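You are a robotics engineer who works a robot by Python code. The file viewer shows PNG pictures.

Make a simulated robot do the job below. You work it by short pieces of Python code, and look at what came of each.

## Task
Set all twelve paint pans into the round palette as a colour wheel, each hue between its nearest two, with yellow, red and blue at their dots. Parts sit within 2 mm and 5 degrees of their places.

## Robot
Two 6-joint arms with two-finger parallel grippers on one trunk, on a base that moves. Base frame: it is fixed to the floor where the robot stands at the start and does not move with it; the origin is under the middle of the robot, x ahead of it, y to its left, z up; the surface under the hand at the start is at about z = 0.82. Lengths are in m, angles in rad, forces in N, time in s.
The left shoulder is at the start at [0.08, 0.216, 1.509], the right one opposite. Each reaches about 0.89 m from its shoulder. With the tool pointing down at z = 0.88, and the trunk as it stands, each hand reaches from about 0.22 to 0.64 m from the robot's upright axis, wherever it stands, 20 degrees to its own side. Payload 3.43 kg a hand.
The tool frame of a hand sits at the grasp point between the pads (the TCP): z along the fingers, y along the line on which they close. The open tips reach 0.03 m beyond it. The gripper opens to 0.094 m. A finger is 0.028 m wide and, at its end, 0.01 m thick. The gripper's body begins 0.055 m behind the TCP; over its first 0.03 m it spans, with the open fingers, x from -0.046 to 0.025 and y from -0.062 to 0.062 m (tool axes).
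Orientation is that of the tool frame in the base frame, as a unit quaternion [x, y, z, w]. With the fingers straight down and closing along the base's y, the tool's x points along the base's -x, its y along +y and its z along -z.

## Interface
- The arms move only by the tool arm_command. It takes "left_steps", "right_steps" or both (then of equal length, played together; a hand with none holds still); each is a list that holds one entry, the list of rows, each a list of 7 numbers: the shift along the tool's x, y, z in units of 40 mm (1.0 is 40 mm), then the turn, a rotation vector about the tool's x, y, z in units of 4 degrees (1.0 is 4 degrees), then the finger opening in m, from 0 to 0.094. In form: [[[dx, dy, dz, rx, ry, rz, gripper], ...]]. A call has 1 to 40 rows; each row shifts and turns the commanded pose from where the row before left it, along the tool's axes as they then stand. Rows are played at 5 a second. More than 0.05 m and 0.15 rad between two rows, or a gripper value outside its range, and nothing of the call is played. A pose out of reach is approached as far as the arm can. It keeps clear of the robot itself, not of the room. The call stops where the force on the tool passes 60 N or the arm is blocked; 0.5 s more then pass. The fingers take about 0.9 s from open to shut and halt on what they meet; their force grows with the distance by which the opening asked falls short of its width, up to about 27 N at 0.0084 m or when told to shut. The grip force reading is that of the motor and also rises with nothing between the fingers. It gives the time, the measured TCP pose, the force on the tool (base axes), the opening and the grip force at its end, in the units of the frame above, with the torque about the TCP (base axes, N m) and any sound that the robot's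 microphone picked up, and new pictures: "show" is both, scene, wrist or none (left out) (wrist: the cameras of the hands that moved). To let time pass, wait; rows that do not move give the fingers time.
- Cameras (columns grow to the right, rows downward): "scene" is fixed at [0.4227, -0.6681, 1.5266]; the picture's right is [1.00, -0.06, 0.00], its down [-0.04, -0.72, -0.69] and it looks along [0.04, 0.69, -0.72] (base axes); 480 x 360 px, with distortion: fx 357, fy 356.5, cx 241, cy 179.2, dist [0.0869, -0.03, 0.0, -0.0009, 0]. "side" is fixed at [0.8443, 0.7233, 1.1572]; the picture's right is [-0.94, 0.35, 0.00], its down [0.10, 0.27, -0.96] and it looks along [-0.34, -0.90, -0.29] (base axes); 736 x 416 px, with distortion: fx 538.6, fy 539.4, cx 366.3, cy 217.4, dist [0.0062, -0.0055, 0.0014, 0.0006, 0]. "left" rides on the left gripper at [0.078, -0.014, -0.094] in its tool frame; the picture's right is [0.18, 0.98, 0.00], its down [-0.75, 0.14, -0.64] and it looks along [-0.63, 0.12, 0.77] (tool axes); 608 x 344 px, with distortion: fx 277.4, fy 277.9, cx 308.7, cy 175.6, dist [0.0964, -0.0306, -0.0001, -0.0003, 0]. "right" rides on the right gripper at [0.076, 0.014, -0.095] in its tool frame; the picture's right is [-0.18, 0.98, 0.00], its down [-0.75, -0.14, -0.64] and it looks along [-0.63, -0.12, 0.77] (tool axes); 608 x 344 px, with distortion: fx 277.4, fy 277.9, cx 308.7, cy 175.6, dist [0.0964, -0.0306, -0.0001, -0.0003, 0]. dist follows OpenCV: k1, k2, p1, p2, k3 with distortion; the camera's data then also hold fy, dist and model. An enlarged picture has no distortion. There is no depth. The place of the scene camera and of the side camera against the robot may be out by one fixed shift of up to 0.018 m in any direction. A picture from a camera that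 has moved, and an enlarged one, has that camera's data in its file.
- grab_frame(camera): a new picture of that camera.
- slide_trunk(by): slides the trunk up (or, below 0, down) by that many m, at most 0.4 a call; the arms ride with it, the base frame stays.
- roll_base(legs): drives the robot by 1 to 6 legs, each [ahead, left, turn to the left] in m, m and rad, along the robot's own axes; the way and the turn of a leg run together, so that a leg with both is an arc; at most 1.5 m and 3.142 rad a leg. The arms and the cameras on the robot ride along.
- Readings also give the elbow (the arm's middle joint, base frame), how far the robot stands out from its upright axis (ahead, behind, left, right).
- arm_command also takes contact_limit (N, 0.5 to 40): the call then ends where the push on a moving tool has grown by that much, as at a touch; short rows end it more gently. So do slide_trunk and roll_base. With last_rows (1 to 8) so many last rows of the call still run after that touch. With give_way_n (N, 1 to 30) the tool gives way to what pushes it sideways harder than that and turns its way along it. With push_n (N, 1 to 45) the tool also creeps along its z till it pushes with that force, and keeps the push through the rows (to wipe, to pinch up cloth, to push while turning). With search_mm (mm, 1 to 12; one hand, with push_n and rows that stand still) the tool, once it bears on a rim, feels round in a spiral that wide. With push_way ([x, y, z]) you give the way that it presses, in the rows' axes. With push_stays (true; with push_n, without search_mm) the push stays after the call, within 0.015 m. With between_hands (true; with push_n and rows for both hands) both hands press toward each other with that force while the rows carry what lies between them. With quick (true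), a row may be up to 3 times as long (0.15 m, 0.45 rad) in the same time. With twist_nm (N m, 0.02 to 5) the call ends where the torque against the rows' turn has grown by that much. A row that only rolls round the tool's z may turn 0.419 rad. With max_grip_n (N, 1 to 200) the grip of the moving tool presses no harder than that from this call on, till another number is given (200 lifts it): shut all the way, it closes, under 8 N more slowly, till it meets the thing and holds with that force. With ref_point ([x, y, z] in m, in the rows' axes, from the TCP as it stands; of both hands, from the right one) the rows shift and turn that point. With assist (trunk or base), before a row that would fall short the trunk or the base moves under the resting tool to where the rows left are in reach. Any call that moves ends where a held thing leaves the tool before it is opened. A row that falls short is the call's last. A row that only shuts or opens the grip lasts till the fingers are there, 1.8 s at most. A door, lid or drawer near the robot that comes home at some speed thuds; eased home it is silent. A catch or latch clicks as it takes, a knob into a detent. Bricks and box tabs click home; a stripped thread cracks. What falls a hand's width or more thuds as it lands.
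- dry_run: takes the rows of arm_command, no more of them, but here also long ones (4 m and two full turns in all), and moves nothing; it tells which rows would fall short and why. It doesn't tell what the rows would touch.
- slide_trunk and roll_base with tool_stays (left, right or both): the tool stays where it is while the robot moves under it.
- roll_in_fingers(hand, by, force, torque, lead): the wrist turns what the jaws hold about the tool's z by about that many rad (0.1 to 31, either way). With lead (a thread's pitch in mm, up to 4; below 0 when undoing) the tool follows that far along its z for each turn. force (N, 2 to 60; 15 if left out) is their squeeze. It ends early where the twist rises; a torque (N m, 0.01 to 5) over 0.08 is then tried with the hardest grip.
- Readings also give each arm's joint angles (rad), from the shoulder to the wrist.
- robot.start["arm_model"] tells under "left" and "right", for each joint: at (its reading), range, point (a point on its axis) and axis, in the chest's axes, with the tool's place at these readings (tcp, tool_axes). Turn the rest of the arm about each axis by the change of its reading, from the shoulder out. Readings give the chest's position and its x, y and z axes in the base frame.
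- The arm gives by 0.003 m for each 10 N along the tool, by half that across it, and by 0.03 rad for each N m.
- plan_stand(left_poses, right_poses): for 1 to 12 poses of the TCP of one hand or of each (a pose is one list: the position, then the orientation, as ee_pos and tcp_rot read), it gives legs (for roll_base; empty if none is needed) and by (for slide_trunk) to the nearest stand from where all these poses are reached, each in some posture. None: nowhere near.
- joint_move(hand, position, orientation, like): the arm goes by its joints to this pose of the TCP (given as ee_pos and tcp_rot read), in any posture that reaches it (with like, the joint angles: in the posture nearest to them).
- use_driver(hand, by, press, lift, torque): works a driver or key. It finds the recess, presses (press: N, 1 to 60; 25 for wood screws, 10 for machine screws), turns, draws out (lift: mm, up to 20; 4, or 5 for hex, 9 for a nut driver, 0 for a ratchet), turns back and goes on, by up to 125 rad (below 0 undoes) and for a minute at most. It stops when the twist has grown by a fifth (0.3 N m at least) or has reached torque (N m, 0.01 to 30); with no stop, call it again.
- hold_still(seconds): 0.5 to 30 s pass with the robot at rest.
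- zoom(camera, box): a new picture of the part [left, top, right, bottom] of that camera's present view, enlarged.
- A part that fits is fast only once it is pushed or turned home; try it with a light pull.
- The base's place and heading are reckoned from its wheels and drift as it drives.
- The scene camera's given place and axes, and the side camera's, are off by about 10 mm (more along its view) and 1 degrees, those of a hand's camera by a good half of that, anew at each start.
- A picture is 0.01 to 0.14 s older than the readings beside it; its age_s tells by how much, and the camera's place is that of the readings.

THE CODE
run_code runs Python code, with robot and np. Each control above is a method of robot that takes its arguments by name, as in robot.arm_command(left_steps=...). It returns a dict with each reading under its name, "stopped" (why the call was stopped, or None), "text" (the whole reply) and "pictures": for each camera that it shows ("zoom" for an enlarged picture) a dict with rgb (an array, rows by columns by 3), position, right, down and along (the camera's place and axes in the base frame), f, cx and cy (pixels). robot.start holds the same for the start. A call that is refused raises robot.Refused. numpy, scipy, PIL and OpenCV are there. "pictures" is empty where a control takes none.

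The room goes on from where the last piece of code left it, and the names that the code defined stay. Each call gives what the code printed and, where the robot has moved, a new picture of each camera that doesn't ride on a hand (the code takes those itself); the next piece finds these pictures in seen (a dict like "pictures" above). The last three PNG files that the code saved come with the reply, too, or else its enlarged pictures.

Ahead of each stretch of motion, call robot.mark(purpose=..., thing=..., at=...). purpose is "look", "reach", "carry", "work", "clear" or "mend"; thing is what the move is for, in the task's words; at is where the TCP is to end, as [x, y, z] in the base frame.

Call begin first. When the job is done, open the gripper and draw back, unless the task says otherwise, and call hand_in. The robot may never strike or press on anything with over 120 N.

Request:
begin()

```text
The code runs in /workdir/runs/start0.
clock: 0.0
left_ee_pos: [0.5778, 0.2161, 1.0357]
left_tcp_rot: [0.0, 1.0, 0.0, 0.0]
left_wrist_force: [-0.4, 0.7, -0.8]
left_ft_torque: [0.01, 0.02, 0.02]
left_grip_width: 0.094
left_finger_force: 0.0
left_joint angles: [0.003, 0.419, 0.0, 1.419, 0.0, -1.838, -0.003]
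left_elbow: [0.2604, 0.2151, 1.1932]
right_ee_pos: [0.439, -0.1422, 1.0354]
right_tcp_rot: [0.001, 1.0, 0.0, -0.001]
right_wrist_force: [-0.3, -0.2, -0.3]
right_ft_torque: [0.01, -0.01, 0.05]
right_grip_width: 0.0939
right_finger_force: 0.1
right_joint angles: [-0.202, 0.061, 0.0, 1.916, 0.0, -1.977, 0.204]
right_elbow: [0.1369, -0.206, 1.1477]
trunk travel left (down, up): [-0.84, 0.0]
robot x, y, heading: [0.0011, -0.0011, -0.002]
stands out: [0.624, 0.332, 0.305, 0.304]
chest position: [0.0, 0.0005, 1.5086]
chest axes: [[1.0, 0.0, -0.0002], [0.0, 1.0, 0.0], [0.0002, 0.0, 1.0]]
at 0 s; pictures: scene, side
```

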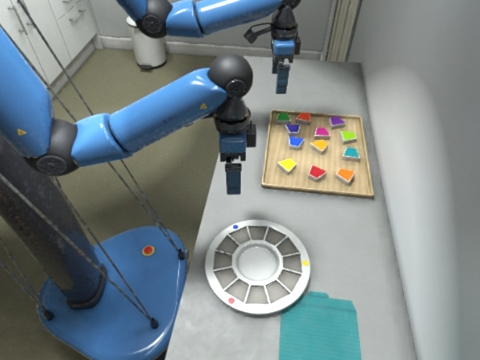

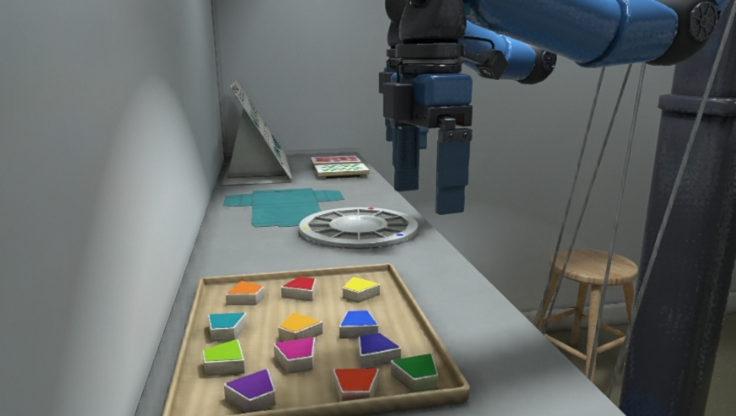

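```python
from PIL import Image
import cv2, json
print(robot.start.keys())
print(robot.start['text'] if 'text' in robot.start else '')
def save(p,name,scale=1):
    im=Image.fromarray(np.asarray(p['rgb']).astype(np.uint8))
    if scale!=1: im=im.resize((int(im.width*scale),int(im.height*scale)),Image.LANCZOS)
    im.save(name)
def info(p): return {k:(v if k!='rgb' else np.asarray(v).shape) for k,v in p.items()}
L0=robot.grab_frame(camera='left'); R0=robot.grab_frame(camera='right')
print(L0['text']); print(L0.keys())
L0=L0['pictures']['left']; R0=R0['pictures']['right']
print(info(L0)); print(info(R0))
save(L0,'L0.png',2); save(R0,'R0.png',2)
print(robot.start['arm_model'])
```

```text
dict_keys(['stopped', 'text', 'clock', 'left_ee_pos', 'left_tcp_rot', 'left_wrist_force', 'left_ft_torque', 'left_grip_width', 'left_finger_force', 'left_joint angles', 'left_elbow', 'right_ee_pos', 'right_tcp_rot', 'right_wrist_force', 'right_ft_torque', 'right_grip_width', 'right_finger_force', 'right_joint angles', 'right_elbow', 'trunk travel left (down, up)', 'robot x, y, heading', 'stands out', 'chest position', 'chest axes', 'pictures', 'arm_model'])
clock: 0.0
left_ee_pos: [0.5778, 0.2161, 1.0357]
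left_tcp_rot: [0.0, 1.0, 0.0, 0.0]
left_wrist_force: [-0.4, 0.7, -0.8]
left_ft_torque: [0.01, 0.02, 0.02]
left_grip_width: 0.094
left_finger_force: 0.0
left_joint angles: [0.003, 0.419, 0.0, 1.419, 0.0, -1.838, -0.003]
left_elbow: [0.2604, 0.2151, 1.1932]
right_ee_pos: [0.439, -0.1422, 1.0354]
right_tcp_rot: [0.001, 1.0, 0.0, -0.001]
right_wrist_force: [-0.3, -0.2, -0.3]
right_ft_torque: [0.01, -0.01, 0.05]
right_grip_width: 0.0939
right_finger_force: 0.1
right_joint angles: [-0.202, 0.061, 0.0, 1.916, 0.0, -1.977, 0.204]
right_elbow: [0.1369, -0.206, 1.1477]
trunk travel left (down, up): [-0.84, 0.0]
robot x, y, heading: [0.0011, -0.0011, -0.002]
stands out: [0.624, 0.332, 0.305, 0.304]
chest position: [0.0, 0.0005, 1.5086]
chest axes: [[1.0, 0.0, -0.0002], [0.0, 1.0, 0.0], [0.0002, 0.0, 1.0]]
taken
dict_keys(['stopped', 'text', 'taken', 'pictures'])
{'position': array([0.4995, 0.2031, 1.129 ]), 'right': array([-1.859e-01,  9.826e-01,  6.000e-04]), 'down': array([0.7544, 0.1424, 0.6408]), 'along': array([ 0.6295,  0.1196, -0.7677]), 'f': 277.4, 'cx': 308.7, 'cy': 175.6, 'fy': 277.9, 'dist': array([ 0.0964, -0.0306, -0.0001, -0.0003,  0.    ]), 'model': 'radial', 'age_s': 0.096, 'rgb': (344, 608, 3)}
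{'position': array([ 0.3626, -0.1276,  1.1309]), 'right': array([0.185 , 0.9827, 0.001 ]), 'down': array([ 0.753 , -0.1424,  0.6425]), 'along': array([ 0.6315, -0.1181, -0.7663]), 'f': 277.4, 'cx': 308.7, 'cy': 175.6, 'fy': 277.9, 'dist': array([ 0.0964, -0.0306, -0.0001, -0.0003,  0.    ]), 'model': 'radial', 'age_s': 0.104, 'rgb': (344, 608, 3)}
{'left': {'at': [0.00297, 0.41975, 0.0, 1.41843, 0.0, -1.83818, -0.00297], 'range': [[-1.8675, 1.8675], [-1.15192, 2.16421], [0.0, 0.0], [0.03491, 2.56563], [-2.86234, 2.86234], [-2.00713, 2.00713], [-3.00197, 3.00197]], 'point': [[0.0796, 0.2156, 0.1021], [0.0797, 0.2156, 0.0002], [0.124, 0.2157, -0.0991], [0.2612, 0.2162, -0.3156], [0.369, 0.2165, -0.3244], [0.5773, 0.2171, -0.2674], [0.5773, 0.2171, -0.3374]], 'axis': [[-0.0002, 0.0, 1.0], [0.003, -1.0, 0.0], [0.0, 0.0, 0.0], [0.003, -1.0, 0.0], [-0.9644, -0.0029, -0.2644], [0.003, -1.0, -0.0001], [-0.0003, -0.0001, 1.0]], 'slides': [False, False, False, False, False, False, False], 'tcp': [0.5773, 0.2171, -0.4724], 'tool_axes': [[-1.0, 0.0, -0.0003], [0.0, 1.0, 0.0001], [0.0003, 0.0001, -1.0]]}, 'right': {'at': [-0.20263, 0.06161, 0.0, 1.9169, 0.0007, -1.97746, 0.20403], 'range': [[-1.8675, 1.8675], [-1.15192, 2.16421], [0.0, 0.0], [0.03491, 2.56563], [-2.86234, 2.86234], [-2.00713, 2.00713], [-3.00197, 3.00197]], 'point': [[0.0796, -0.2156, 0.1021], [0.0797, -0.2156, 0.0002], [0.0862, -0.2143, -0.1083], [0.1378, -0.2037, -0.3592], [0.2435, -0.182, -0.3529], [0.4377, -0.1421, -0.2673], [0.4378, -0.142, -0.3373]], 'axis': [[0.0002, 0.0, -1.0], [0.2012, -0.9795, 0.0], [0.0, 0.0, 0.0], [0.2012, -0.9795, 0.0], [0.8992, 0.1847, 0.3966], [0.2015, -0.9795, -0.0007], [0.001, 0.0009, -1.0]], 'slides': [False, False, False, False, False, False, False], 'tcp': [0.4379, -0.1419, -0.4723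], 'tool_axes': [[-1.0, 0.0012, -0.001], [0.0012, 1.0, 0.0009], [0.001, 0.0009, -1.0]]}}
at 0 s; pictures: L0.png, R0.png
```

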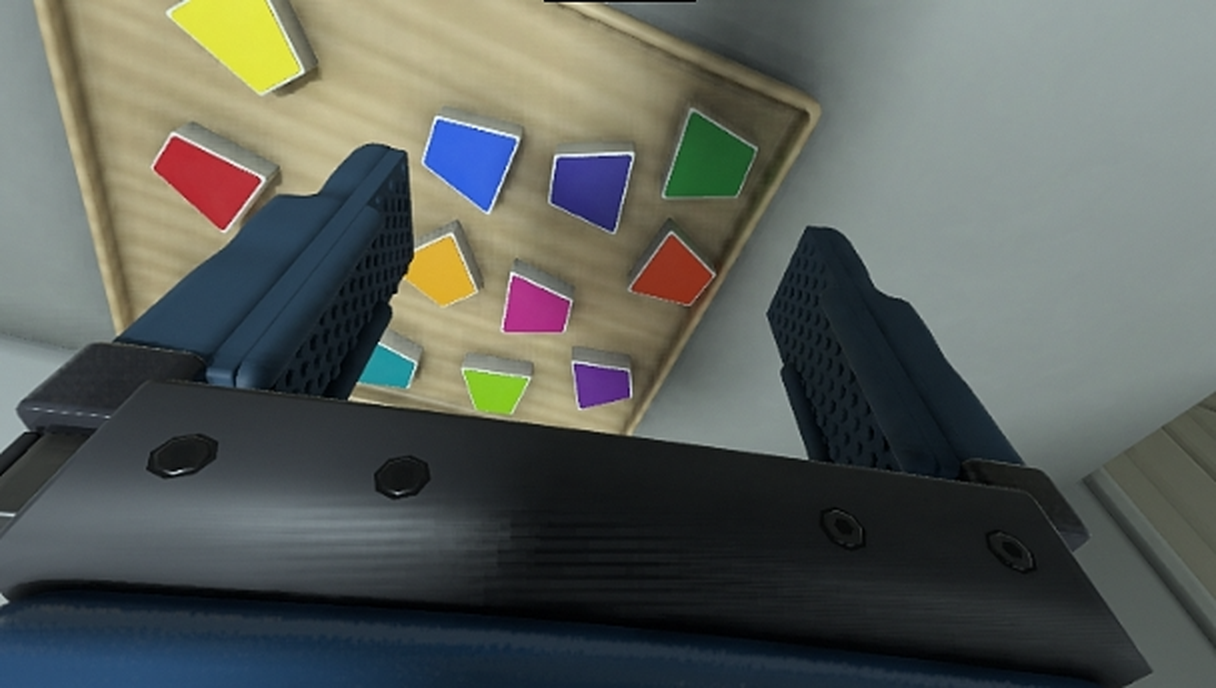

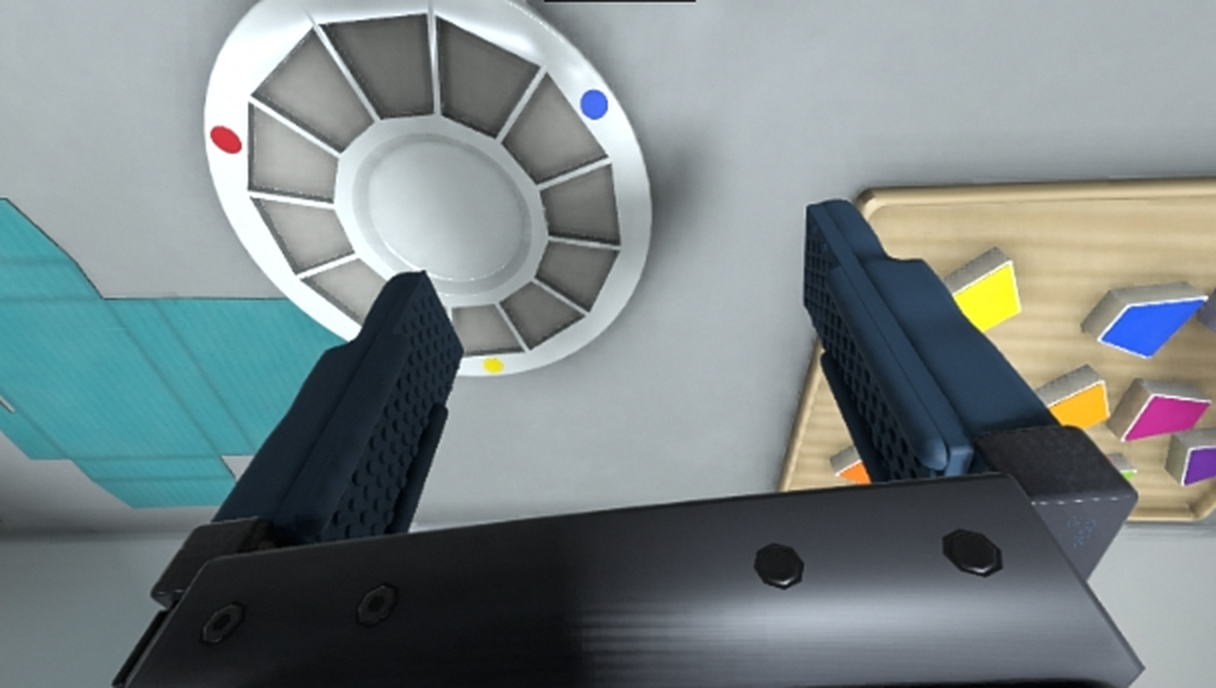

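```python
def zoom(cam,box,name=None):
    r=robot.zoom(camera=cam,box=box); p=r['pictures']['zoom']
    if name: save(p,name)
    return p
Zs_t=zoom('scene',[255,100,385,205],'Zs_t.png')
Zs_p=zoom('scene',[195,210,325,320],'Zs_p.png')
Zd_p=zoom('side',[285,180,435,265],'Zd_p.png')
print(info(Zs_t));print(info(Zs_p));print(info(Zd_p))
```

```text
{'position': array([ 0.4227, -0.6681,  1.5266]), 'right': array([ 0.9981, -0.0617,  0.    ]), 'down': array([-0.0446, -0.7221, -0.6904]), 'along': array([ 0.0426,  0.6891, -0.7234]), 'f': 1221.1, 'cx': -27.1, 'cy': 270.1, 'age_s': 0.115, 'rgb': (358, 480, 3)}
{'position': array([ 0.4227, -0.6681,  1.5266]), 'right': array([ 0.9981, -0.0617,  0.    ]), 'down': array([-0.0446, -0.7221, -0.6904]), 'along': array([ 0.0426,  0.6891, -0.7234]), 'f': 1178.7, 'cx': 177.6, 'cy': -101.4, 'age_s': 0.115, 'rgb': (358, 480, 3)}
{'position': array([0.8443, 0.7233, 1.1572]), 'right': array([-0.9355,  0.3534,  0.    ]), 'down': array([ 0.1026,  0.2716, -0.9569]), 'along': array([-0.3382, -0.8952, -0.2904]), 'f': 2639.5, 'cx': 398.9, 'cy': 183.1, 'age_s': 0.096, 'rgb': (416, 736, 3)}
at 0 s; pictures: Zs_t.png, Zs_p.png, Zd_p.png
```

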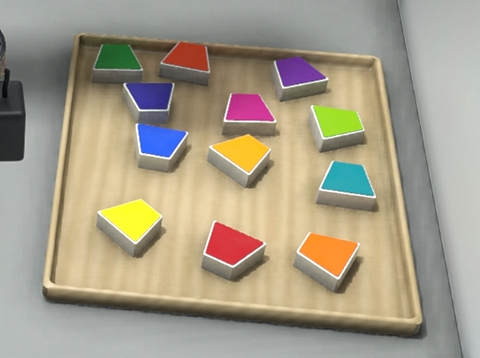

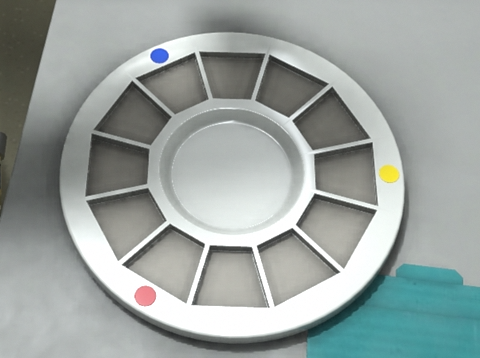

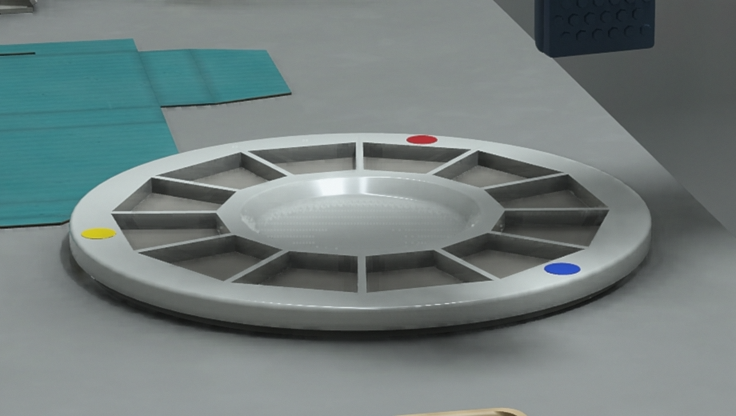

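```python
from scipy.spatial.transform import Rotation as Rot
from scipy.optimize import least_squares
def camR(p): 
    M=np.stack([p['right'],p['down'],p['along']],1).astype(float)
    u,s,vt=np.linalg.svd(M); return u@vt
def Kof(p): return np.array([[p['f'],0,p['cx']],[0,p.get('fy',p['f']),p['cy']],[0,0,1.]])
def distof(p): return np.array(p['dist'],float) if 'dist' in p else np.zeros(5)
def proj(p,X,R=None,t=None):
    R=camR(p) if R is None else R; t=np.array(p['position']) if t is None else t
    Xc=(np.atleast_2d(X)-t)@R
    x=Xc[:,0]/Xc[:,2]; y=Xc[:,1]/Xc[:,2]
    k1,k2,p1,p2,k3=distof(p); r2=x*x+y*y; rad=1+k1*r2+k2*r2*r2+k3*r2**3
    xd=x*rad+2*p1*x*y+p2*(r2+2*x*x); yd=y*rad+p1*(r2+2*y*y)+2*p2*x*y
    return np.stack([xd*p['f']+p['cx'],yd*p.get('fy',p['f'])+p['cy']],1)
def rays(p,uv,R=None):
    R=camR(p) if R is None else R
    uv=np.atleast_2d(np.array(uv,float))
    n=cv2.undistortPointsIter(uv.reshape(-1,1,2),Kof(p),distof(p),None,None,(cv2.TERM_CRITERIA_COUNT|cv2.TERM_CRITERIA_EPS,50,1e-10)).reshape(-1,2)
    return np.c_[n,np.ones(len(n))]@R.T
def onz(p,uv,z,R=None,t=None):
    d=rays(p,uv,R); t=np.array(p['position']) if t is None else t
    return t+d*((z-t[2])/d[:,2])[:,None]
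S0=robot.start['pictures']['scene']; D0=robot.start['pictures']['side']
print(onz(Zs_t,[[44,290],[422,328],[380,57],[78,36]],0.835))
print(onz(Zs_p,[[232,170],[160,55],[389,174],[145,295]],0.835))
print(onz(R0,np.array([[440,200],[594,104],[493,365],[226,139]])/2,0.835))
print(onz(Zd_p,[[361,210],[562,269],[98,234],[421,140]],0.835))
print('edge',onz(S0,[[168,355],[205,215],[215,160]],0.82), 'wall',onz(S0,[[412,340],[363,65]],0.82))
Zd_t=zoom('side',[160,255,480,416],'Zd_t.png')
Zl_t=zoom('left',[60,0,420,215],'Zl_t.png')
Zr_p=zoom('right',[60,0,400,195],'Zr_p.png')
print(info(Zd_t),info(Zl_t),info(Zr_p))
```

```text
[[ 0.5168235  -0.03388044  0.835     ]
 [ 0.79546802 -0.08991355  0.835     ]
 [ 0.86217671  0.24325976  0.835     ]
 [ 0.58306876  0.29394211  0.835     ]]
[[ 0.48414003 -0.26055102  0.835     ]
 [ 0.44117706 -0.16389423  0.835     ]
 [ 0.58778163 -0.26996769  0.835     ]
 [ 0.42269184 -0.34389913  0.835     ]]
[[ 0.47975806 -0.25030946  0.835     ]
 [ 0.44589134 -0.15488114  0.835     ]
 [ 0.60260035 -0.26197348  0.835     ]
 [ 0.43121244 -0.34286809  0.835     ]]
[[ 0.49678218 -0.24021632  0.835     ]
 [ 0.45080985 -0.14305989  0.835     ]
 [ 0.6047973  -0.24723019  0.835     ]
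 [ 0.43655208 -0.32824374  0.835     ]]
edge [[ 0.30338023 -0.43206201  0.82      ]
 [ 0.36715212 -0.11278748  0.82      ]
 [ 0.39425908  0.08601497  0.82      ]] wall [[ 0.75863453 -0.43111152  0.82      ]
 [ 0.9708137   0.58330179  0.82      ]]
{'position': array([0.8443, 0.7233, 1.1572]), 'right': array([-0.9355,  0.3534,  0.    ]), 'down': array([ 0.1026,  0.2716, -0.9569]), 'along': array([-0.3382, -0.8952, -0.2904]), 'f': 1239.4, 'cx': 474.5, 'cy': -62.8, 'age_s': 0.096, 'rgb': (416, 736, 3)} {'position': array([0.4995, 0.2031, 1.129 ]), 'right': array([-1.859e-01,  9.826e-01,  6.000e-04]), 'down': array([0.7544, 0.1424, 0.6408]), 'along': array([ 0.6295,  0.1196, -0.7677]), 'f': 460.5, 'cx': 408.6, 'cy': 280.7, 'age_s': 0.096, 'rgb': (346, 608, 3)} {'position': array([ 0.3626, -0.1276,  1.1309]), 'right': array([0.185 , 0.9827, 0.001 ]), 'down': array([ 0.753 , -0.1424,  0.6425]), 'along': array([ 0.6315, -0.1181, -0.7663]), 'f': 509.3, 'cx': 437.3, 'cy': 310.1, 'age_s': 0.104, 'rgb': (346, 608, 3)}
at 0 s; pictures: Zd_t.png, Zl_t.png, Zr_p.png
```

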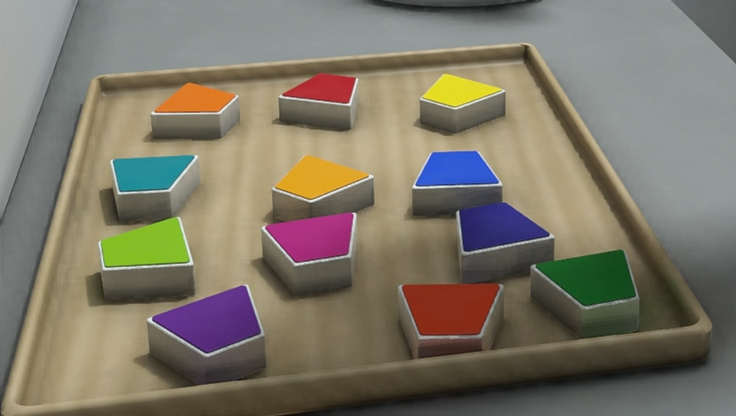

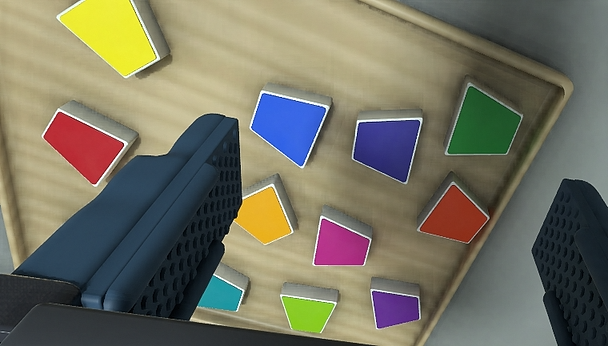

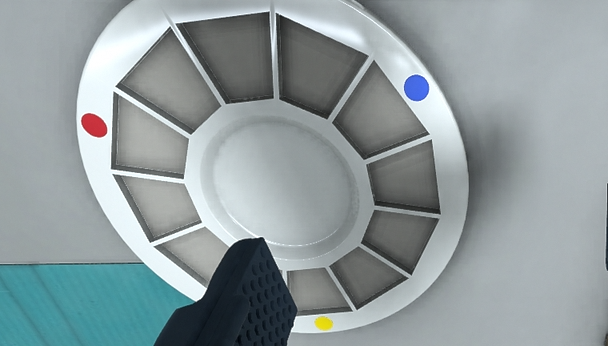

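```python
Zb=zoom('scene',[0,170,253,360],'Zb.png'); save(Zb,'Zb.png',2)
Zb2=zoom('side',[436,180,736,416],'Zb2.png')
print(info(Zb))
q=[0,1,0,0]
for hand in ['left','right']:
    poses=[[0.74,-0.03,0.87]+q,[0.79,0.12,0.87]+q,[0.78,0.2,0.87]+q,[0.62,0.25,0.87]+q,[0.585,0.02,0.87]+q,[0.49,-0.33,0.87]+q,[0.41,-0.25,0.87]+q,[0.56,-0.26,0.87]+q,[0.49,-0.18,0.93]+q,[0.585,0.02,0.93]+q]
    r=robot.plan_stand(**{hand+'_poses':poses}); print(hand,r['text'])
```

```text
{'position': array([ 0.4227, -0.6681,  1.5266]), 'right': array([ 0.9981, -0.0617,  0.    ]), 'down': array([-0.0446, -0.7221, -0.6904]), 'along': array([ 0.0426,  0.6891, -0.7234]), 'f': 685.2, 'cx': 452.1, 'cy': 17.6, 'age_s': 0.115, 'rgb': (358, 480, 3)}
left legs: [[0.075, 0.075, 0.0], [0.0, 0.0, -1.047]]
by: -0.1
right legs: [[0.15, 0.3, 0.0], [0.0, 0.0, 0.262]]
by: -0.1
at 0 s; pictures: scene, side, Zb.png, Zb2.png
```

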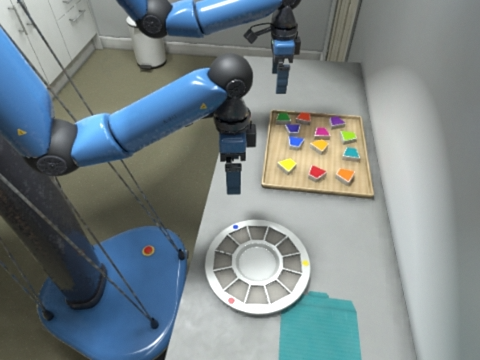

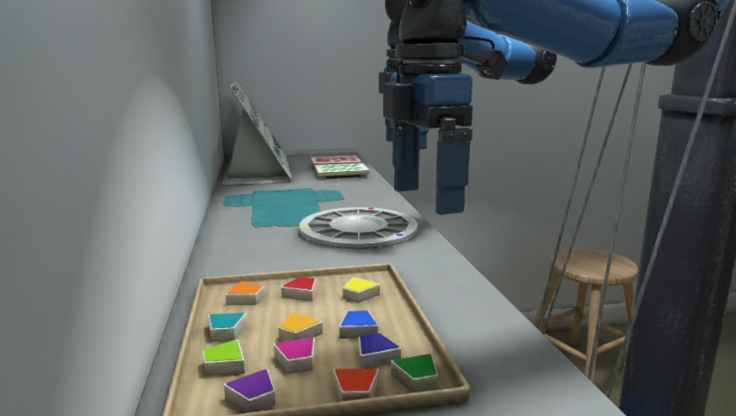

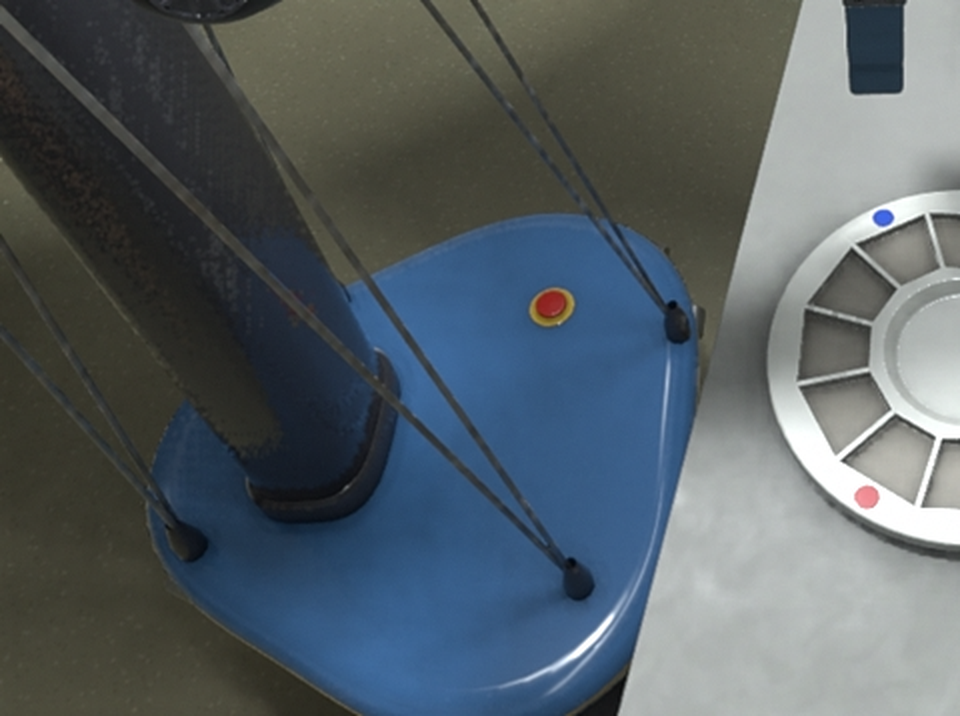

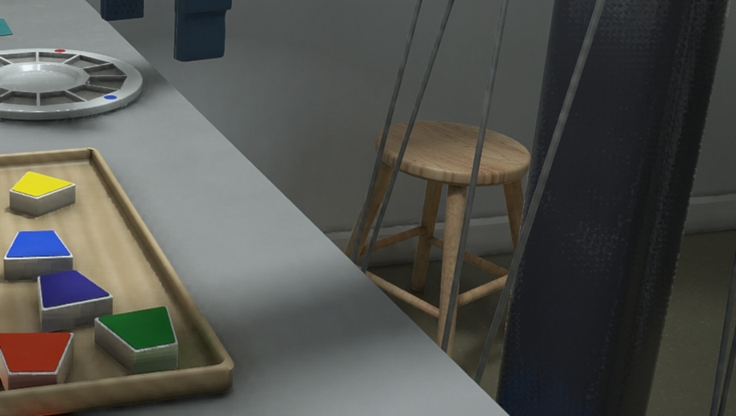

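```python
for z in [0.2,0.25,0.3,0.35,0.4]:
    print(z,'anch',onz(Zb,np.array([[678,335],[577,593],[187,553]])/2,z)[:,:2].round(3).tolist())
out=np.array([[380,272],[480,228],[560,214],[640,232],[685,290],[697,380],[680,480],[650,600],[600,690],[500,715],[330,700],[190,590],[148,510],[185,405]])/2
for z in [0.25,0.3]:
    print(onz(Zb,out,z)[:,:2].round(3).tolist())
print('edge scene',onz(Zb,np.array([[803,2],[733,285],[622,714]])/2,0.82).round(3))
print('edge side',onz(Zb2,[[88,2],[330,240],[510,414]],0.82).round(3))
```

```text
0.2 anch [[0.223, 0.153], [0.14, -0.127], [-0.247, -0.064]]
0.25 anch [[0.23, 0.122], [0.151, -0.147], [-0.221, -0.086]]
0.3 anch [[0.238, 0.091], [0.162, -0.168], [-0.196, -0.109]]
0.35 anch [[0.245, 0.06], [0.172, -0.188], [-0.171, -0.132]]
0.4 anch [[0.253, 0.029], [0.183, -0.208], [-0.146, -0.155]]
[[-0.103, 0.222], [-0.001, 0.276], [0.087, 0.29], [0.18, 0.259], [0.235, 0.178], [0.253, 0.067], [0.241, -0.042], [0.219, -0.158], [0.18, -0.234], [0.095, -0.25], [-0.056, -0.228], [-0.208, -0.122], [-0.272, -0.041], [-0.269, 0.071]]
[[-0.082, 0.188], [0.015, 0.239], [0.1, 0.252], [0.19, 0.223], [0.242, 0.145], [0.259, 0.038], [0.248, -0.066], [0.227, -0.178], [0.189, -0.251], [0.107, -0.266], [-0.038, -0.245], [-0.183, -0.144], [-0.244, -0.065], [-0.242, 0.042]]
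edge scene [[ 0.393  0.043  0.82 ]
 [ 0.348 -0.198  0.82 ]
 [ 0.3   -0.44   0.82 ]]
edge side [[ 0.275 -0.622  0.82 ]
 [ 0.414  0.185  0.82 ]
 [ 0.448  0.394  0.82 ]]
at 0 s; pictures: none, as the robot has not moved
```

```python
def zoom_at(cam,p,X,fac=6,name=None):
    uv=proj(p,X)[0]; H,W=np.asarray(p['rgb']).shape[:2]
    w=W/fac/2; h=H/fac/2
    u=min(max(uv[0],w),W-w); v=min(max(uv[1],h),H-h)
    return zoom(cam,[int(round(u-w)),int(round(v-h)),int(round(u+w)),int(round(v+h))],name)
names=['Y','YO','O','RO','R','RV','V','BV','B','BG','G','YG']
pxS={'G':(118,57),'RO':(186,57),'V':(300,72),'BV':(149,97),'RV':(249,108),'YG':(338,122),'B':(160,141),'YO':(242,152),'BG':(347,180),'Y':(130,220),'R':(233,245),'O':(329,254)}
pxD={'O':(193,99),'R':(323,89),'Y':(460,91),'BG':(153,173),'YO':(318,177),'B':(457,170),'YG':(148,246),'RV':(314,237),'BV':(502,227),'V':(210,320),'RO':(451,308),'G':(590,278)}
pxL={'Y':(112,30),'R':(83,146),'B':(291,124),'BV':(387,147),'G':(482,122),'RO':(453,214),'YO':(262,215),'RV':(343,241),'YG':(309,313),'V':(395,307)}
for n in names:
    print(n,onz(Zs_t,[pxS[n]],0.842)[0,:2].round(4),onz(Zd_t,[pxD[n]],0.842)[0,:2].round(4),onz(Zl_t,[pxL[n]],0.842)[0,:2].round(4) if n in pxL else None)
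a=zoom_at('side',D0,onz(Zd_t,[pxD['RV']],0.842),6,'a.png')
b=zoom_at('left',L0,onz(Zl_t,[pxL['B']],0.842),6,'b.png')
c=zoom('side',[345,215,425,260],'c.png')
print(info(a),info(b),info(c))
```

```text
Y [0.5929 0.0319] [0.602  0.0564] [0.5865 0.0513]
YO [0.7009 0.1089] [0.7116 0.1352] [0.6936 0.1318]
O [ 0.743  -0.0158] [0.7591 0.0099] None
RO [0.6777 0.2452] [0.6859 0.2748] [0.667  0.2677]
R [ 0.6699 -0.0013] [0.6809 0.0233] [0.6618 0.0179]
RV [0.7198 0.1674] [0.7282 0.1946] [0.7056 0.1917]
V [0.7779 0.2161] [0.7868 0.2463] [0.7657 0.2418]
BV [0.6338 0.1883] [0.6389 0.2182] [0.6256 0.2128]
B [0.6335 0.1276] [0.6393 0.154 ] [0.6218 0.1508]
BG [0.7807 0.0684] [0.7936 0.0994] None
G [0.6146 0.2491] [0.6181 0.2748] [0.5982 0.269 ]
YG [0.7935 0.1433] [0.8049 0.1745] [0.7864 0.1702]
{'position': array([0.8443, 0.7233, 1.1572]), 'right': array([-0.9355,  0.3534,  0.    ]), 'down': array([ 0.1026,  0.2716, -0.9569]), 'along': array([-0.3382, -0.8952, -0.2904]), 'f': 3213.4, 'cx': 784.1, 'cy': -568.8, 'age_s': 0.096, 'rgb': (416, 736, 3)} {'position': array([0.4995, 0.2031, 1.129 ]), 'right': array([-1.859e-01,  9.826e-01,  6.000e-04]), 'down': array([0.7544, 0.1424, 0.6408]), 'along': array([ 0.6295,  0.1196, -0.7677]), 'f': 1708.6, 'cx': 739.0, 'cy': 752.1, 'age_s': 0.096, 'rgb': (346, 608, 3)} {'position': array([0.8443, 0.7233, 1.1572]), 'right': array([-0.9355,  0.3534,  0.    ]), 'down': array([ 0.1026,  0.2716, -0.9569]), 'along': array([-0.3382, -0.8952, -0.2904]), 'f': 4955.0, 'cx': 195.9, 'cy': 23.5, 'age_s': 0.096, 'rgb': (416, 736, 3)}
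at 0 s; pictures: a.png, b.png, c.png
```

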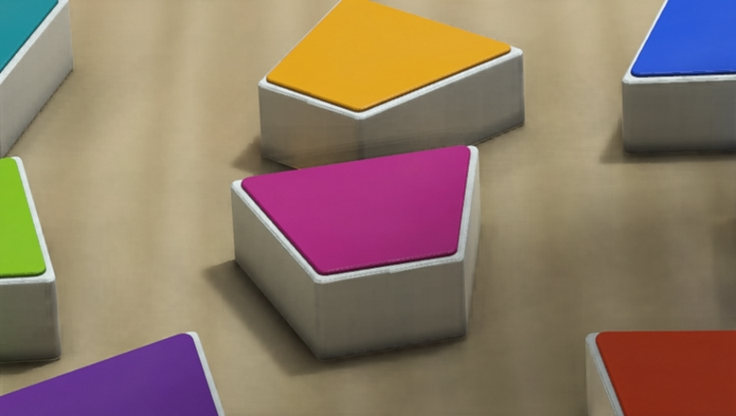

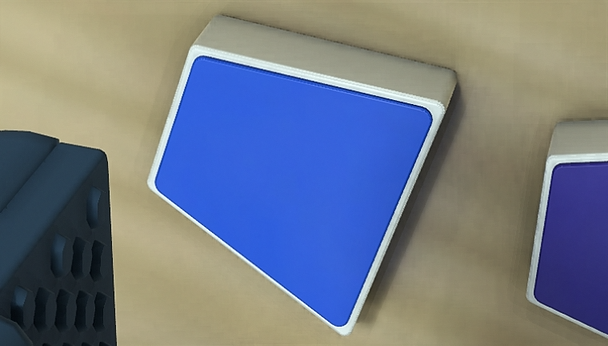

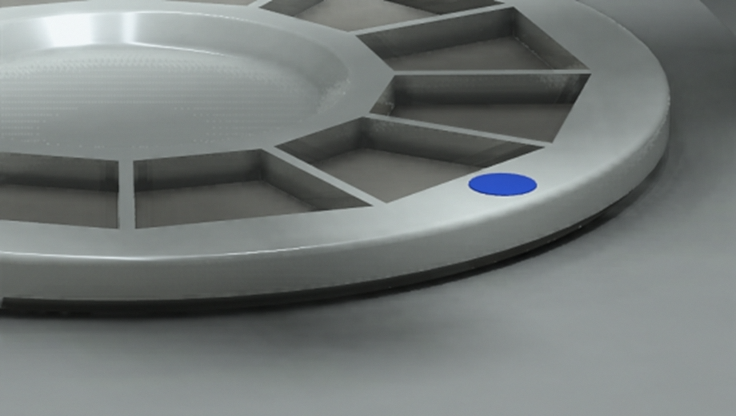

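```python
from scipy import ndimage as ndi
def paint_contour(p,uv):
    im=np.asarray(p['rgb']).astype(np.float32)
    im=cv2.GaussianBlur(im,(0,0),0.8)
    u,v=int(round(uv[0])),int(round(uv[1]))
    H,W=im.shape[:2]
    if not(3<=u<W-3 and 3<=v<H-3): return None,None
    c=np.median(im[v-3:v+4,u-3:u+4].reshape(-1,3),0)
    ch=im/(im.sum(2,keepdims=True)+15); c0=c/(c.sum()+15)
    d=np.linalg.norm(ch-c0,axis=2)
    g=np.linalg.norm(c0-c0.mean())
    m=(d<0.42*g)
    m=ndi.binary_opening(m,iterations=1)
    lab,_=ndi.label(m)
    if lab[v,u]==0: return None,c
    m=ndi.binary_fill_holes(lab==lab[v,u])
    cs,_=cv2.findContours(m.astype(np.uint8),cv2.RETR_EXTERNAL,cv2.CHAIN_APPROX_NONE)
    ct=max(cs,key=len)[:,0,:].astype(float)
    return ct,c
def quad_from_contour(ct):
    hull=cv2.convexHull(ct.astype(np.float32))
    per=cv2.arcLength(hull,True)
    for e in np.linspace(0.01,0.12,40):
        ap=cv2.approxPolyDP(hull,e*per,True)
        if len(ap)==4: break
    else: return None,None
    Q=ap[:,0,:].astype(float)
    for it in range(3):
        lines=[];res=[]
        cen=Q.mean(0)
        for i in range(4):
            a,b=Q[i],Q[(i+1)%4]; L=np.linalg.norm(b-a); t=(b-a)/L; n=np.array([-t[1],t[0]])
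            s=(ct-a)@t/L; d=(ct-a)@n
            sel=(s>0.14)&(s<0.86)&(abs(d)<(8 if it==0 else 3))
            if sel.sum()<6: return None,None
            P=ct[sel]; m=P.mean(0); _,_,vt=np.linalg.svd(P-m); n=vt[1]
            if n@(m-cen)<0: n=-n
            lines.append((n,n@m+0.5*max(abs(n)))); res.append(np.std((P-m)@n))
        Q=np.array([np.linalg.solve(np.array([lines[i-1][0],lines[i][0]]),[lines[i-1][1],lines[i][1]]) for i in range(4)])
    return Q,max(res)
def order_quad(p,Q,z):
    X=onz(p,Q,z)[:,:2]
    if np.cross(X[1]-X[0],X[2]-X[1])<0: Q=Q[::-1]; X=X[::-1]
    L=np.array([np.linalg.norm(X[(i+1)%4]-X[i]) for i in range(4)])
    i=int(np.argmin(L))  # inner (short) side: corners i, i+1
    idx=[(i+k)%4 for k in range(4)]
    return Q[idx],X[idx],L[idx]
obs0=[]; tiles=[]; cols={}
for cam,P0,Z,px in [('scene',S0,Zs_t,pxS),('side',D0,Zd_t,pxD),('left',L0,Zl_t,pxL)]:
    for n in px:
        X=onz(Z,[px[n]],0.842)
        p=zoom_at(cam,P0,X,6 if not(cam=='left' and n in('Y',)) else 4)
        ct,c=paint_contour(p,proj(p,X)[0])
        cols[cam,n]=c
        Q,res=quad_from_contour(ct) if ct is not None else (None,None)
        im=np.asarray(p['rgb']).astype(np.uint8).copy()
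        if Q is not None:
            Q,Xw,L=order_quad(p,Q,0.842)
            print(cam,n,(L*1000).round(1),round(res,2),c.round())
            obs0.append((cam,n,p,Q))
            cv2.polylines(im,[np.round(Q).astype(np.int32)],True,(0,0,0),1)
        else: print(cam,n,'fail')
        tiles.append(cv2.resize(im,(320,200)))
while len(tiles)%6: tiles.append(np.zeros((200,320,3),np.uint8))
Image.fromarray(np.vstack([np.hstack(tiles[i:i+6]) for i in range(0,len(tiles),6)])).save('tiles.png')
```

```text
scene G [22.9 38.4 42.5 38.1] 0.27 [35. 98. 44.]
scene RO [23.4 38.  42.8 38.9] 0.29 [165.  57.  35.]
scene V [24.1 38.3 42.9 38.1] 0.31 [112.  56. 155.]
scene BV [23.5 37.3 42.8 38.6] 0.29 [ 61.  56. 145.]
scene RV [23.3 38.3 43.  38.4] 0.31 [205.  56. 146.]
scene YG [24.5 37.7 44.  37.5] 0.3 [160. 225.  42.]
scene B [23.7 37.7 43.4 38.9] 0.31 [ 58. 109. 251.]
scene YO [24.  38.4 43.6 38.1] 0.29 [254. 198.  42.]
scene BG [23.6 37.6 43.  37.8] 0.29 [ 46. 170. 181.]
scene Y [24.3 37.7 43.4 37.8] 0.28 [255. 255.  45.]
scene R [23.7 37.6 43.1 37.7] 0.29 [217.  57.  65.]
scene O [24.6 37.4 43.8 37.4] 0.29 [255. 147.  47.]
side O [25.4 39.6 46.6 39.8] 0.35 [223. 123.  40.]
side R [24.8 40.5 45.3 39.6] 0.29 [178.  46.  54.]
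side Y [24.9 40.7 45.9 40.5] 0.3 [229. 220.  39.]
side BG [24.8 39.8 45.3 39.3] 0.29 [ 38. 143. 154.]
side YO [25.1 40.3 45.6 40.1] 0.29 [225. 166.  39.]
side B [24.7 40.  45.5 39.8] 0.3 [ 49.  91. 214.]
side YG [25.4 39.1 46.4 39.5] 0.48 [132. 189.  39.]
side RV [24.9 40.2 45.9 40.2] 0.34 [169.  49. 124.]
side BV [24.7 40.1 45.7 40.1] 0.3 [ 49.  47. 120.]
side V [25.  39.6 45.7 39.7] 0.28 [ 92.  50. 131.]
side RO fail
side G [25.1 39.7 45.8 39.9] 0.34 [22. 80. 32.]
left Y [25.2 28.7 49.3 49.3] 0.37 [230. 229.  50.]
left R [25.2 39.2 45.4 39.2] 0.26 [175.  46.  53.]
left B [25.1 39.3 45.4 39.3] 0.28 [ 56. 101. 226.]
left BV [25.  39.2 45.3 39.3] 0.29 [ 48.  48. 114.]
left G [25.  39.4 45.4 39.4] 0.28 [29. 81. 39.]
left RO [25.  39.4 45.4 39.4] 0.29 [148.  54.  34.]
left YO fail
left RV [25.2 39.1 45.5 39.1] 0.28 [162.  46. 122.]
left YG [24.5 39.7 45.2 39.7] 0.3 [129. 191.  35.]
left V [25.2 39.1 45.3 39. ] 0.29 [ 88.  46. 132.]
at 0 s; pictures: tiles.png
```

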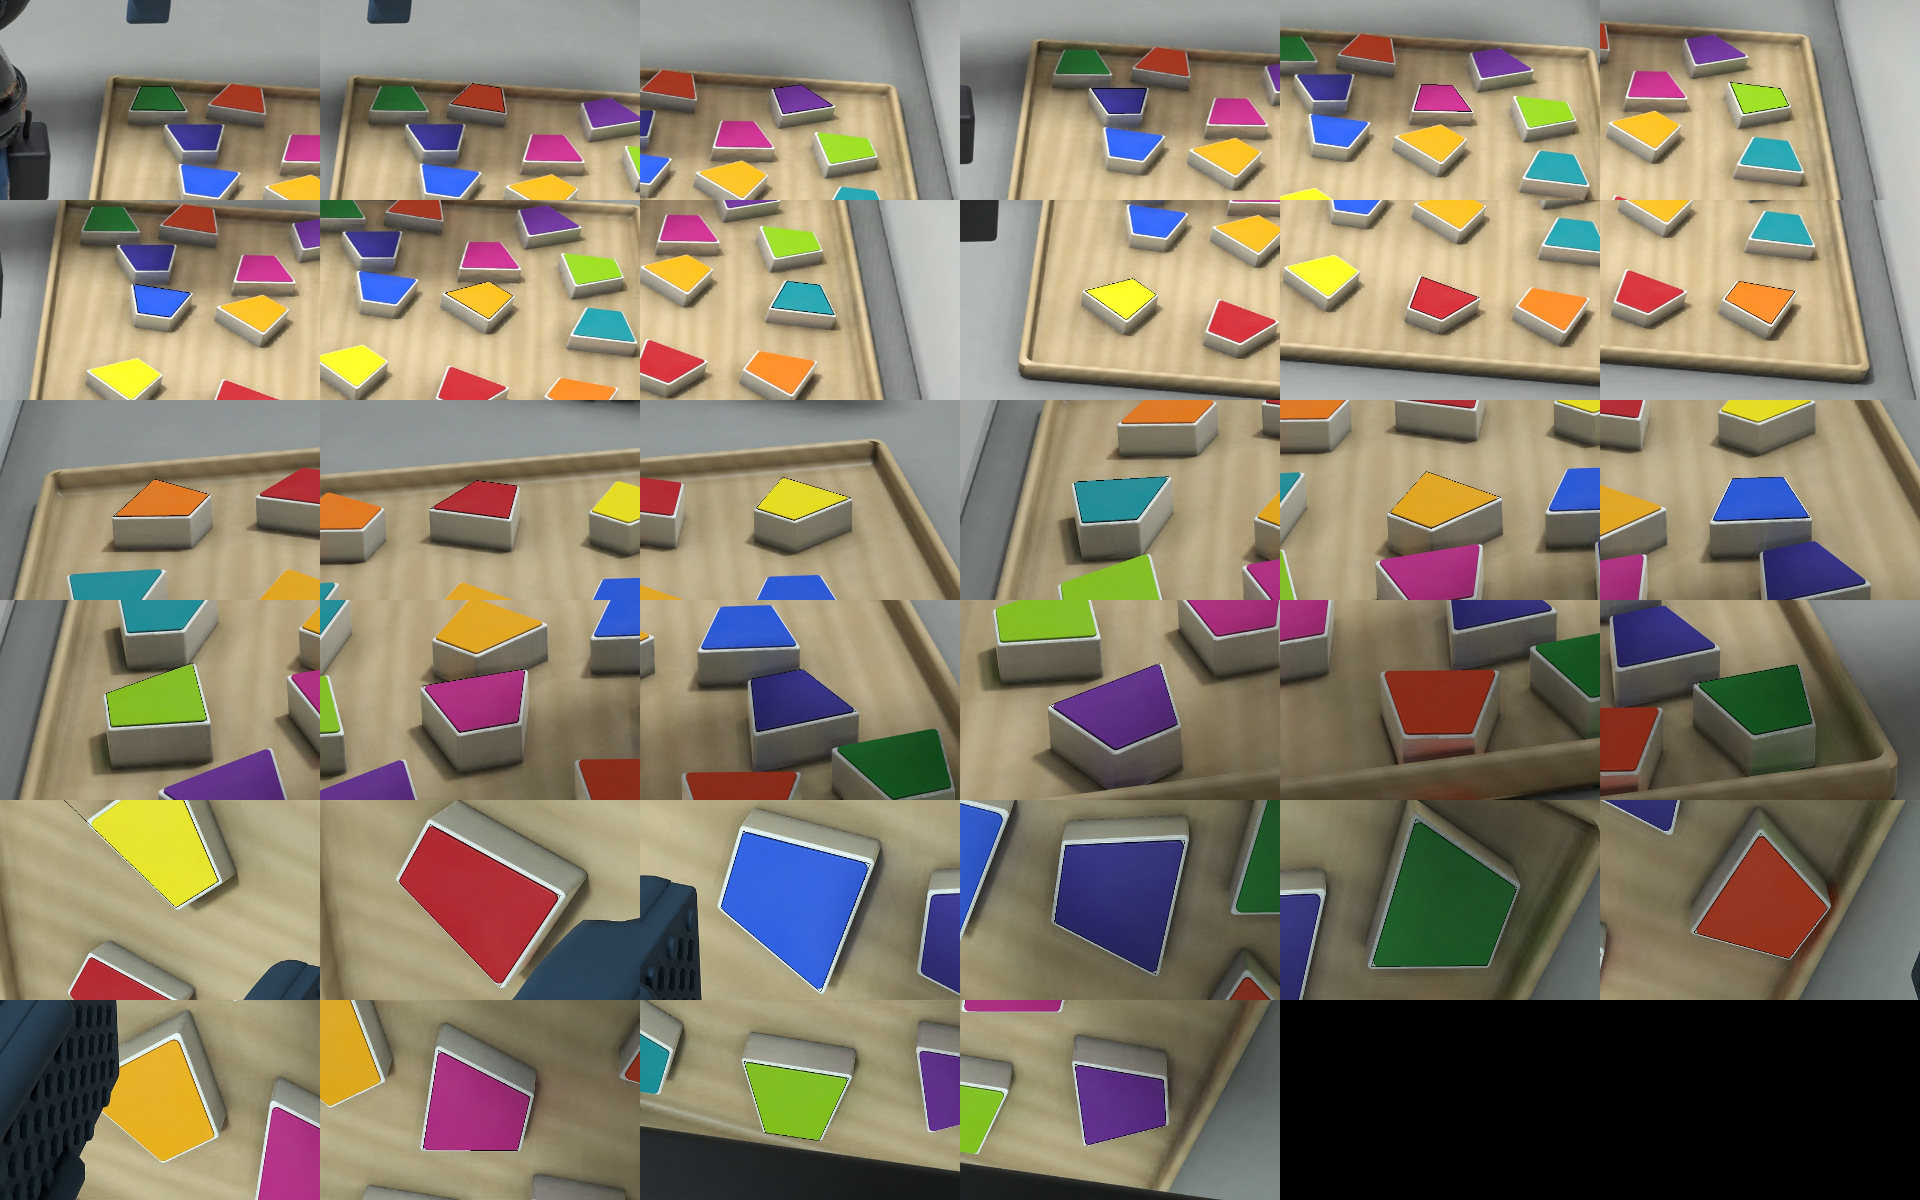

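```python
obs0=[o for o in obs0 if not (o[0]=='left' and o[1] in('Y','YG'))]
T15=np.tan(np.pi/12); C15=np.cos(np.pi/12)
def well_corners(pal,k):
    cx,cy,th,z,ri,ro,hr=pal
    a=th+k*np.pi/6; e=np.array([np.cos(a),np.sin(a)]); f=np.array([-np.sin(a),np.cos(a)])
    wi=ri*T15-hr/C15; wo=ro*T15-hr/C15
    loc=[(ri,wi),(ri,-wi),(ro,-wo),(ro,wo)]   # ccw, starting with the inner side
    return np.array([[*(np.array([cx,cy])+r*e+s*f),z] for r,s in loc])
def all_wells(pal): return np.array([well_corners(pal,k) for k in range(12)])
def edge_search(p,W,rng_mm,R=None,t=None,ns=7,minc=18,skip=(),darkmin=0):
    im=np.asarray(p['rgb']).astype(np.float32); g=cv2.GaussianBlur(im.mean(2),(0,0),0.7)
    sat=(im.max(2)-im.min(2))/(im.max(2)+10)
    H,Wd=g.shape; out=[]
    for k in range(len(W)):
        if k in skip: continue
        for i in range(4):
            A,B=W[k,i],W[k,(i+1)%4]; tt=(B-A)/np.linalg.norm(B-A); nin=np.array([-tt[1],tt[0],0])
            for s in np.linspace(0.15,0.85,ns):
                X=A+s*(B-A); u0,u1,u2=proj(p,[X,X+1e-3*tt,X+1e-3*nin],R,t)
                ti=(u1-u0)/np.linalg.norm(u1-u0); n=np.array([-ti[1],ti[0]]); sc=n@(u2-u0)
                if sc<0: n=-n; sc=-sc
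                r=max(rng_mm*sc,2.0); ss=np.arange(-r-1.5,r+1.51,0.25)
                pts=u0+ss[:,None]*n
                if pts.min()<2 or pts[:,0].max()>Wd-3 or pts[:,1].max()>H-3: continue
                v=np.mean([ndi.map_coordinates(g,[(pts+o*ti)[:,1],(pts+o*ti)[:,0]],order=1) for o in(-1.5,0,1.5)],0)
                if ndi.map_coordinates(sat,[pts[:,1],pts[:,0]],order=1).max()>0.25: continue
                d=v[:-8]-v[8:]; sm=ss[4:-4]; j=int(np.argmax(d))
                if j<2 or j>len(d)-3 or d[j]<minc or v[j]<90: continue
                lo=max(0,j-5); w=np.clip(d[lo:j+6]-0.6*d[j],0,None); sj=(w*sm[lo:j+6]).sum()/w.sum()
                out.append((k,i,*(u0+sj*n)))
    return np.array(out)
def edge_res(p,W,E,R=None,t=None):
    U=proj(p,W.reshape(-1,3),R,t).reshape(-1,4,2)
    k=E[:,0].astype(int); i=E[:,1].astype(int)
    A=U[k,i]; B=U[k,(i+1)%4]; T=(B-A); T/=np.linalg.norm(T,axis=1)[:,None]
    D=E[:,2:]-A
    return T[:,0]*D[:,1]-T[:,1]*D[:,0]
def draw_polys(p,W,R=None,t=None,E=None,sc=2):
    im=cv2.resize(np.asarray(p['rgb']).astype(np.uint8),None,fx=sc,fy=sc,interpolation=cv2.INTER_CUBIC)
    for w in W:
        U=(proj(p,w,R,t)+0.5)*sc-0.5
        cv2.polylines(im,[np.round(U*16).astype(np.int32)],True,(255,0,255),1,cv2.LINE_AA,4)
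    if E is not None:
        for e in E: cv2.circle(im,(int(round((e[2]+.5)*sc-.5)),int(round((e[3]+.5)*sc-.5))),2,(0,255,0),-1)
    return im
palobs0=[];ims=[]
for cam,p,dots in [('scene',Zs_p,[[389,174],[160,55],[145,295]]),('side',Zd_p,[[98,234],[562,269],[421,140]]),('right',Zr_p,[[323,323],[416,87],[94,125]])]:
    X=onz(p,dots,0.833)[:,:2]; c=X.mean(0); rr=np.linalg.norm(X-c,axis=1).mean()
    th=np.angle(sum(complex(*(X[j]-c))*np.exp(-2j*np.pi/3*j) for j in range(3)))
    pal=np.array([c[0],c[1],th,0.833,0.054*rr/0.109,0.097*rr/0.109,0.0013])
    for rng in [3,2,1.2,1.0]:
        E=edge_search(p,all_wells(pal),rng)
        f=lambda x: edge_res(p,all_wells([x[0],x[1],x[2],0.833,x[3],x[4],x[5]]),E)
        s=least_squares(f,pal[[0,1,2,4,5,6]],loss='soft_l1',f_scale=0.5,x_scale=[1e-3,1e-3,1e-2,1e-3,1e-3,1e-3]); pal[[0,1,2,4,5,6]]=s.x
    print(cam,rr.round(4),pal.round(4),len(E),np.std(s.fun).round(2))
    palobs0.append((cam,p,E)); Image.fromarray(draw_polys(p,all_wells(pal),E=E)).save('w_%s.png'%cam)
```

```text
scene 0.1048 [ 0.4837 -0.2582 -0.0983  0.833   0.0557  0.0956  0.0016] 335 0.1
side 0.1081 [ 0.495  -0.2461 -0.0782  0.833   0.0575  0.0987  0.0016] 332 0.24
right 0.1101 [ 0.4943 -0.2542  1.5742  0.833  -0.7745 -0.0082 -8.0057] 10 0.04
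at 0 s; pictures: w_scene.png, w_side.png, w_right.png
```

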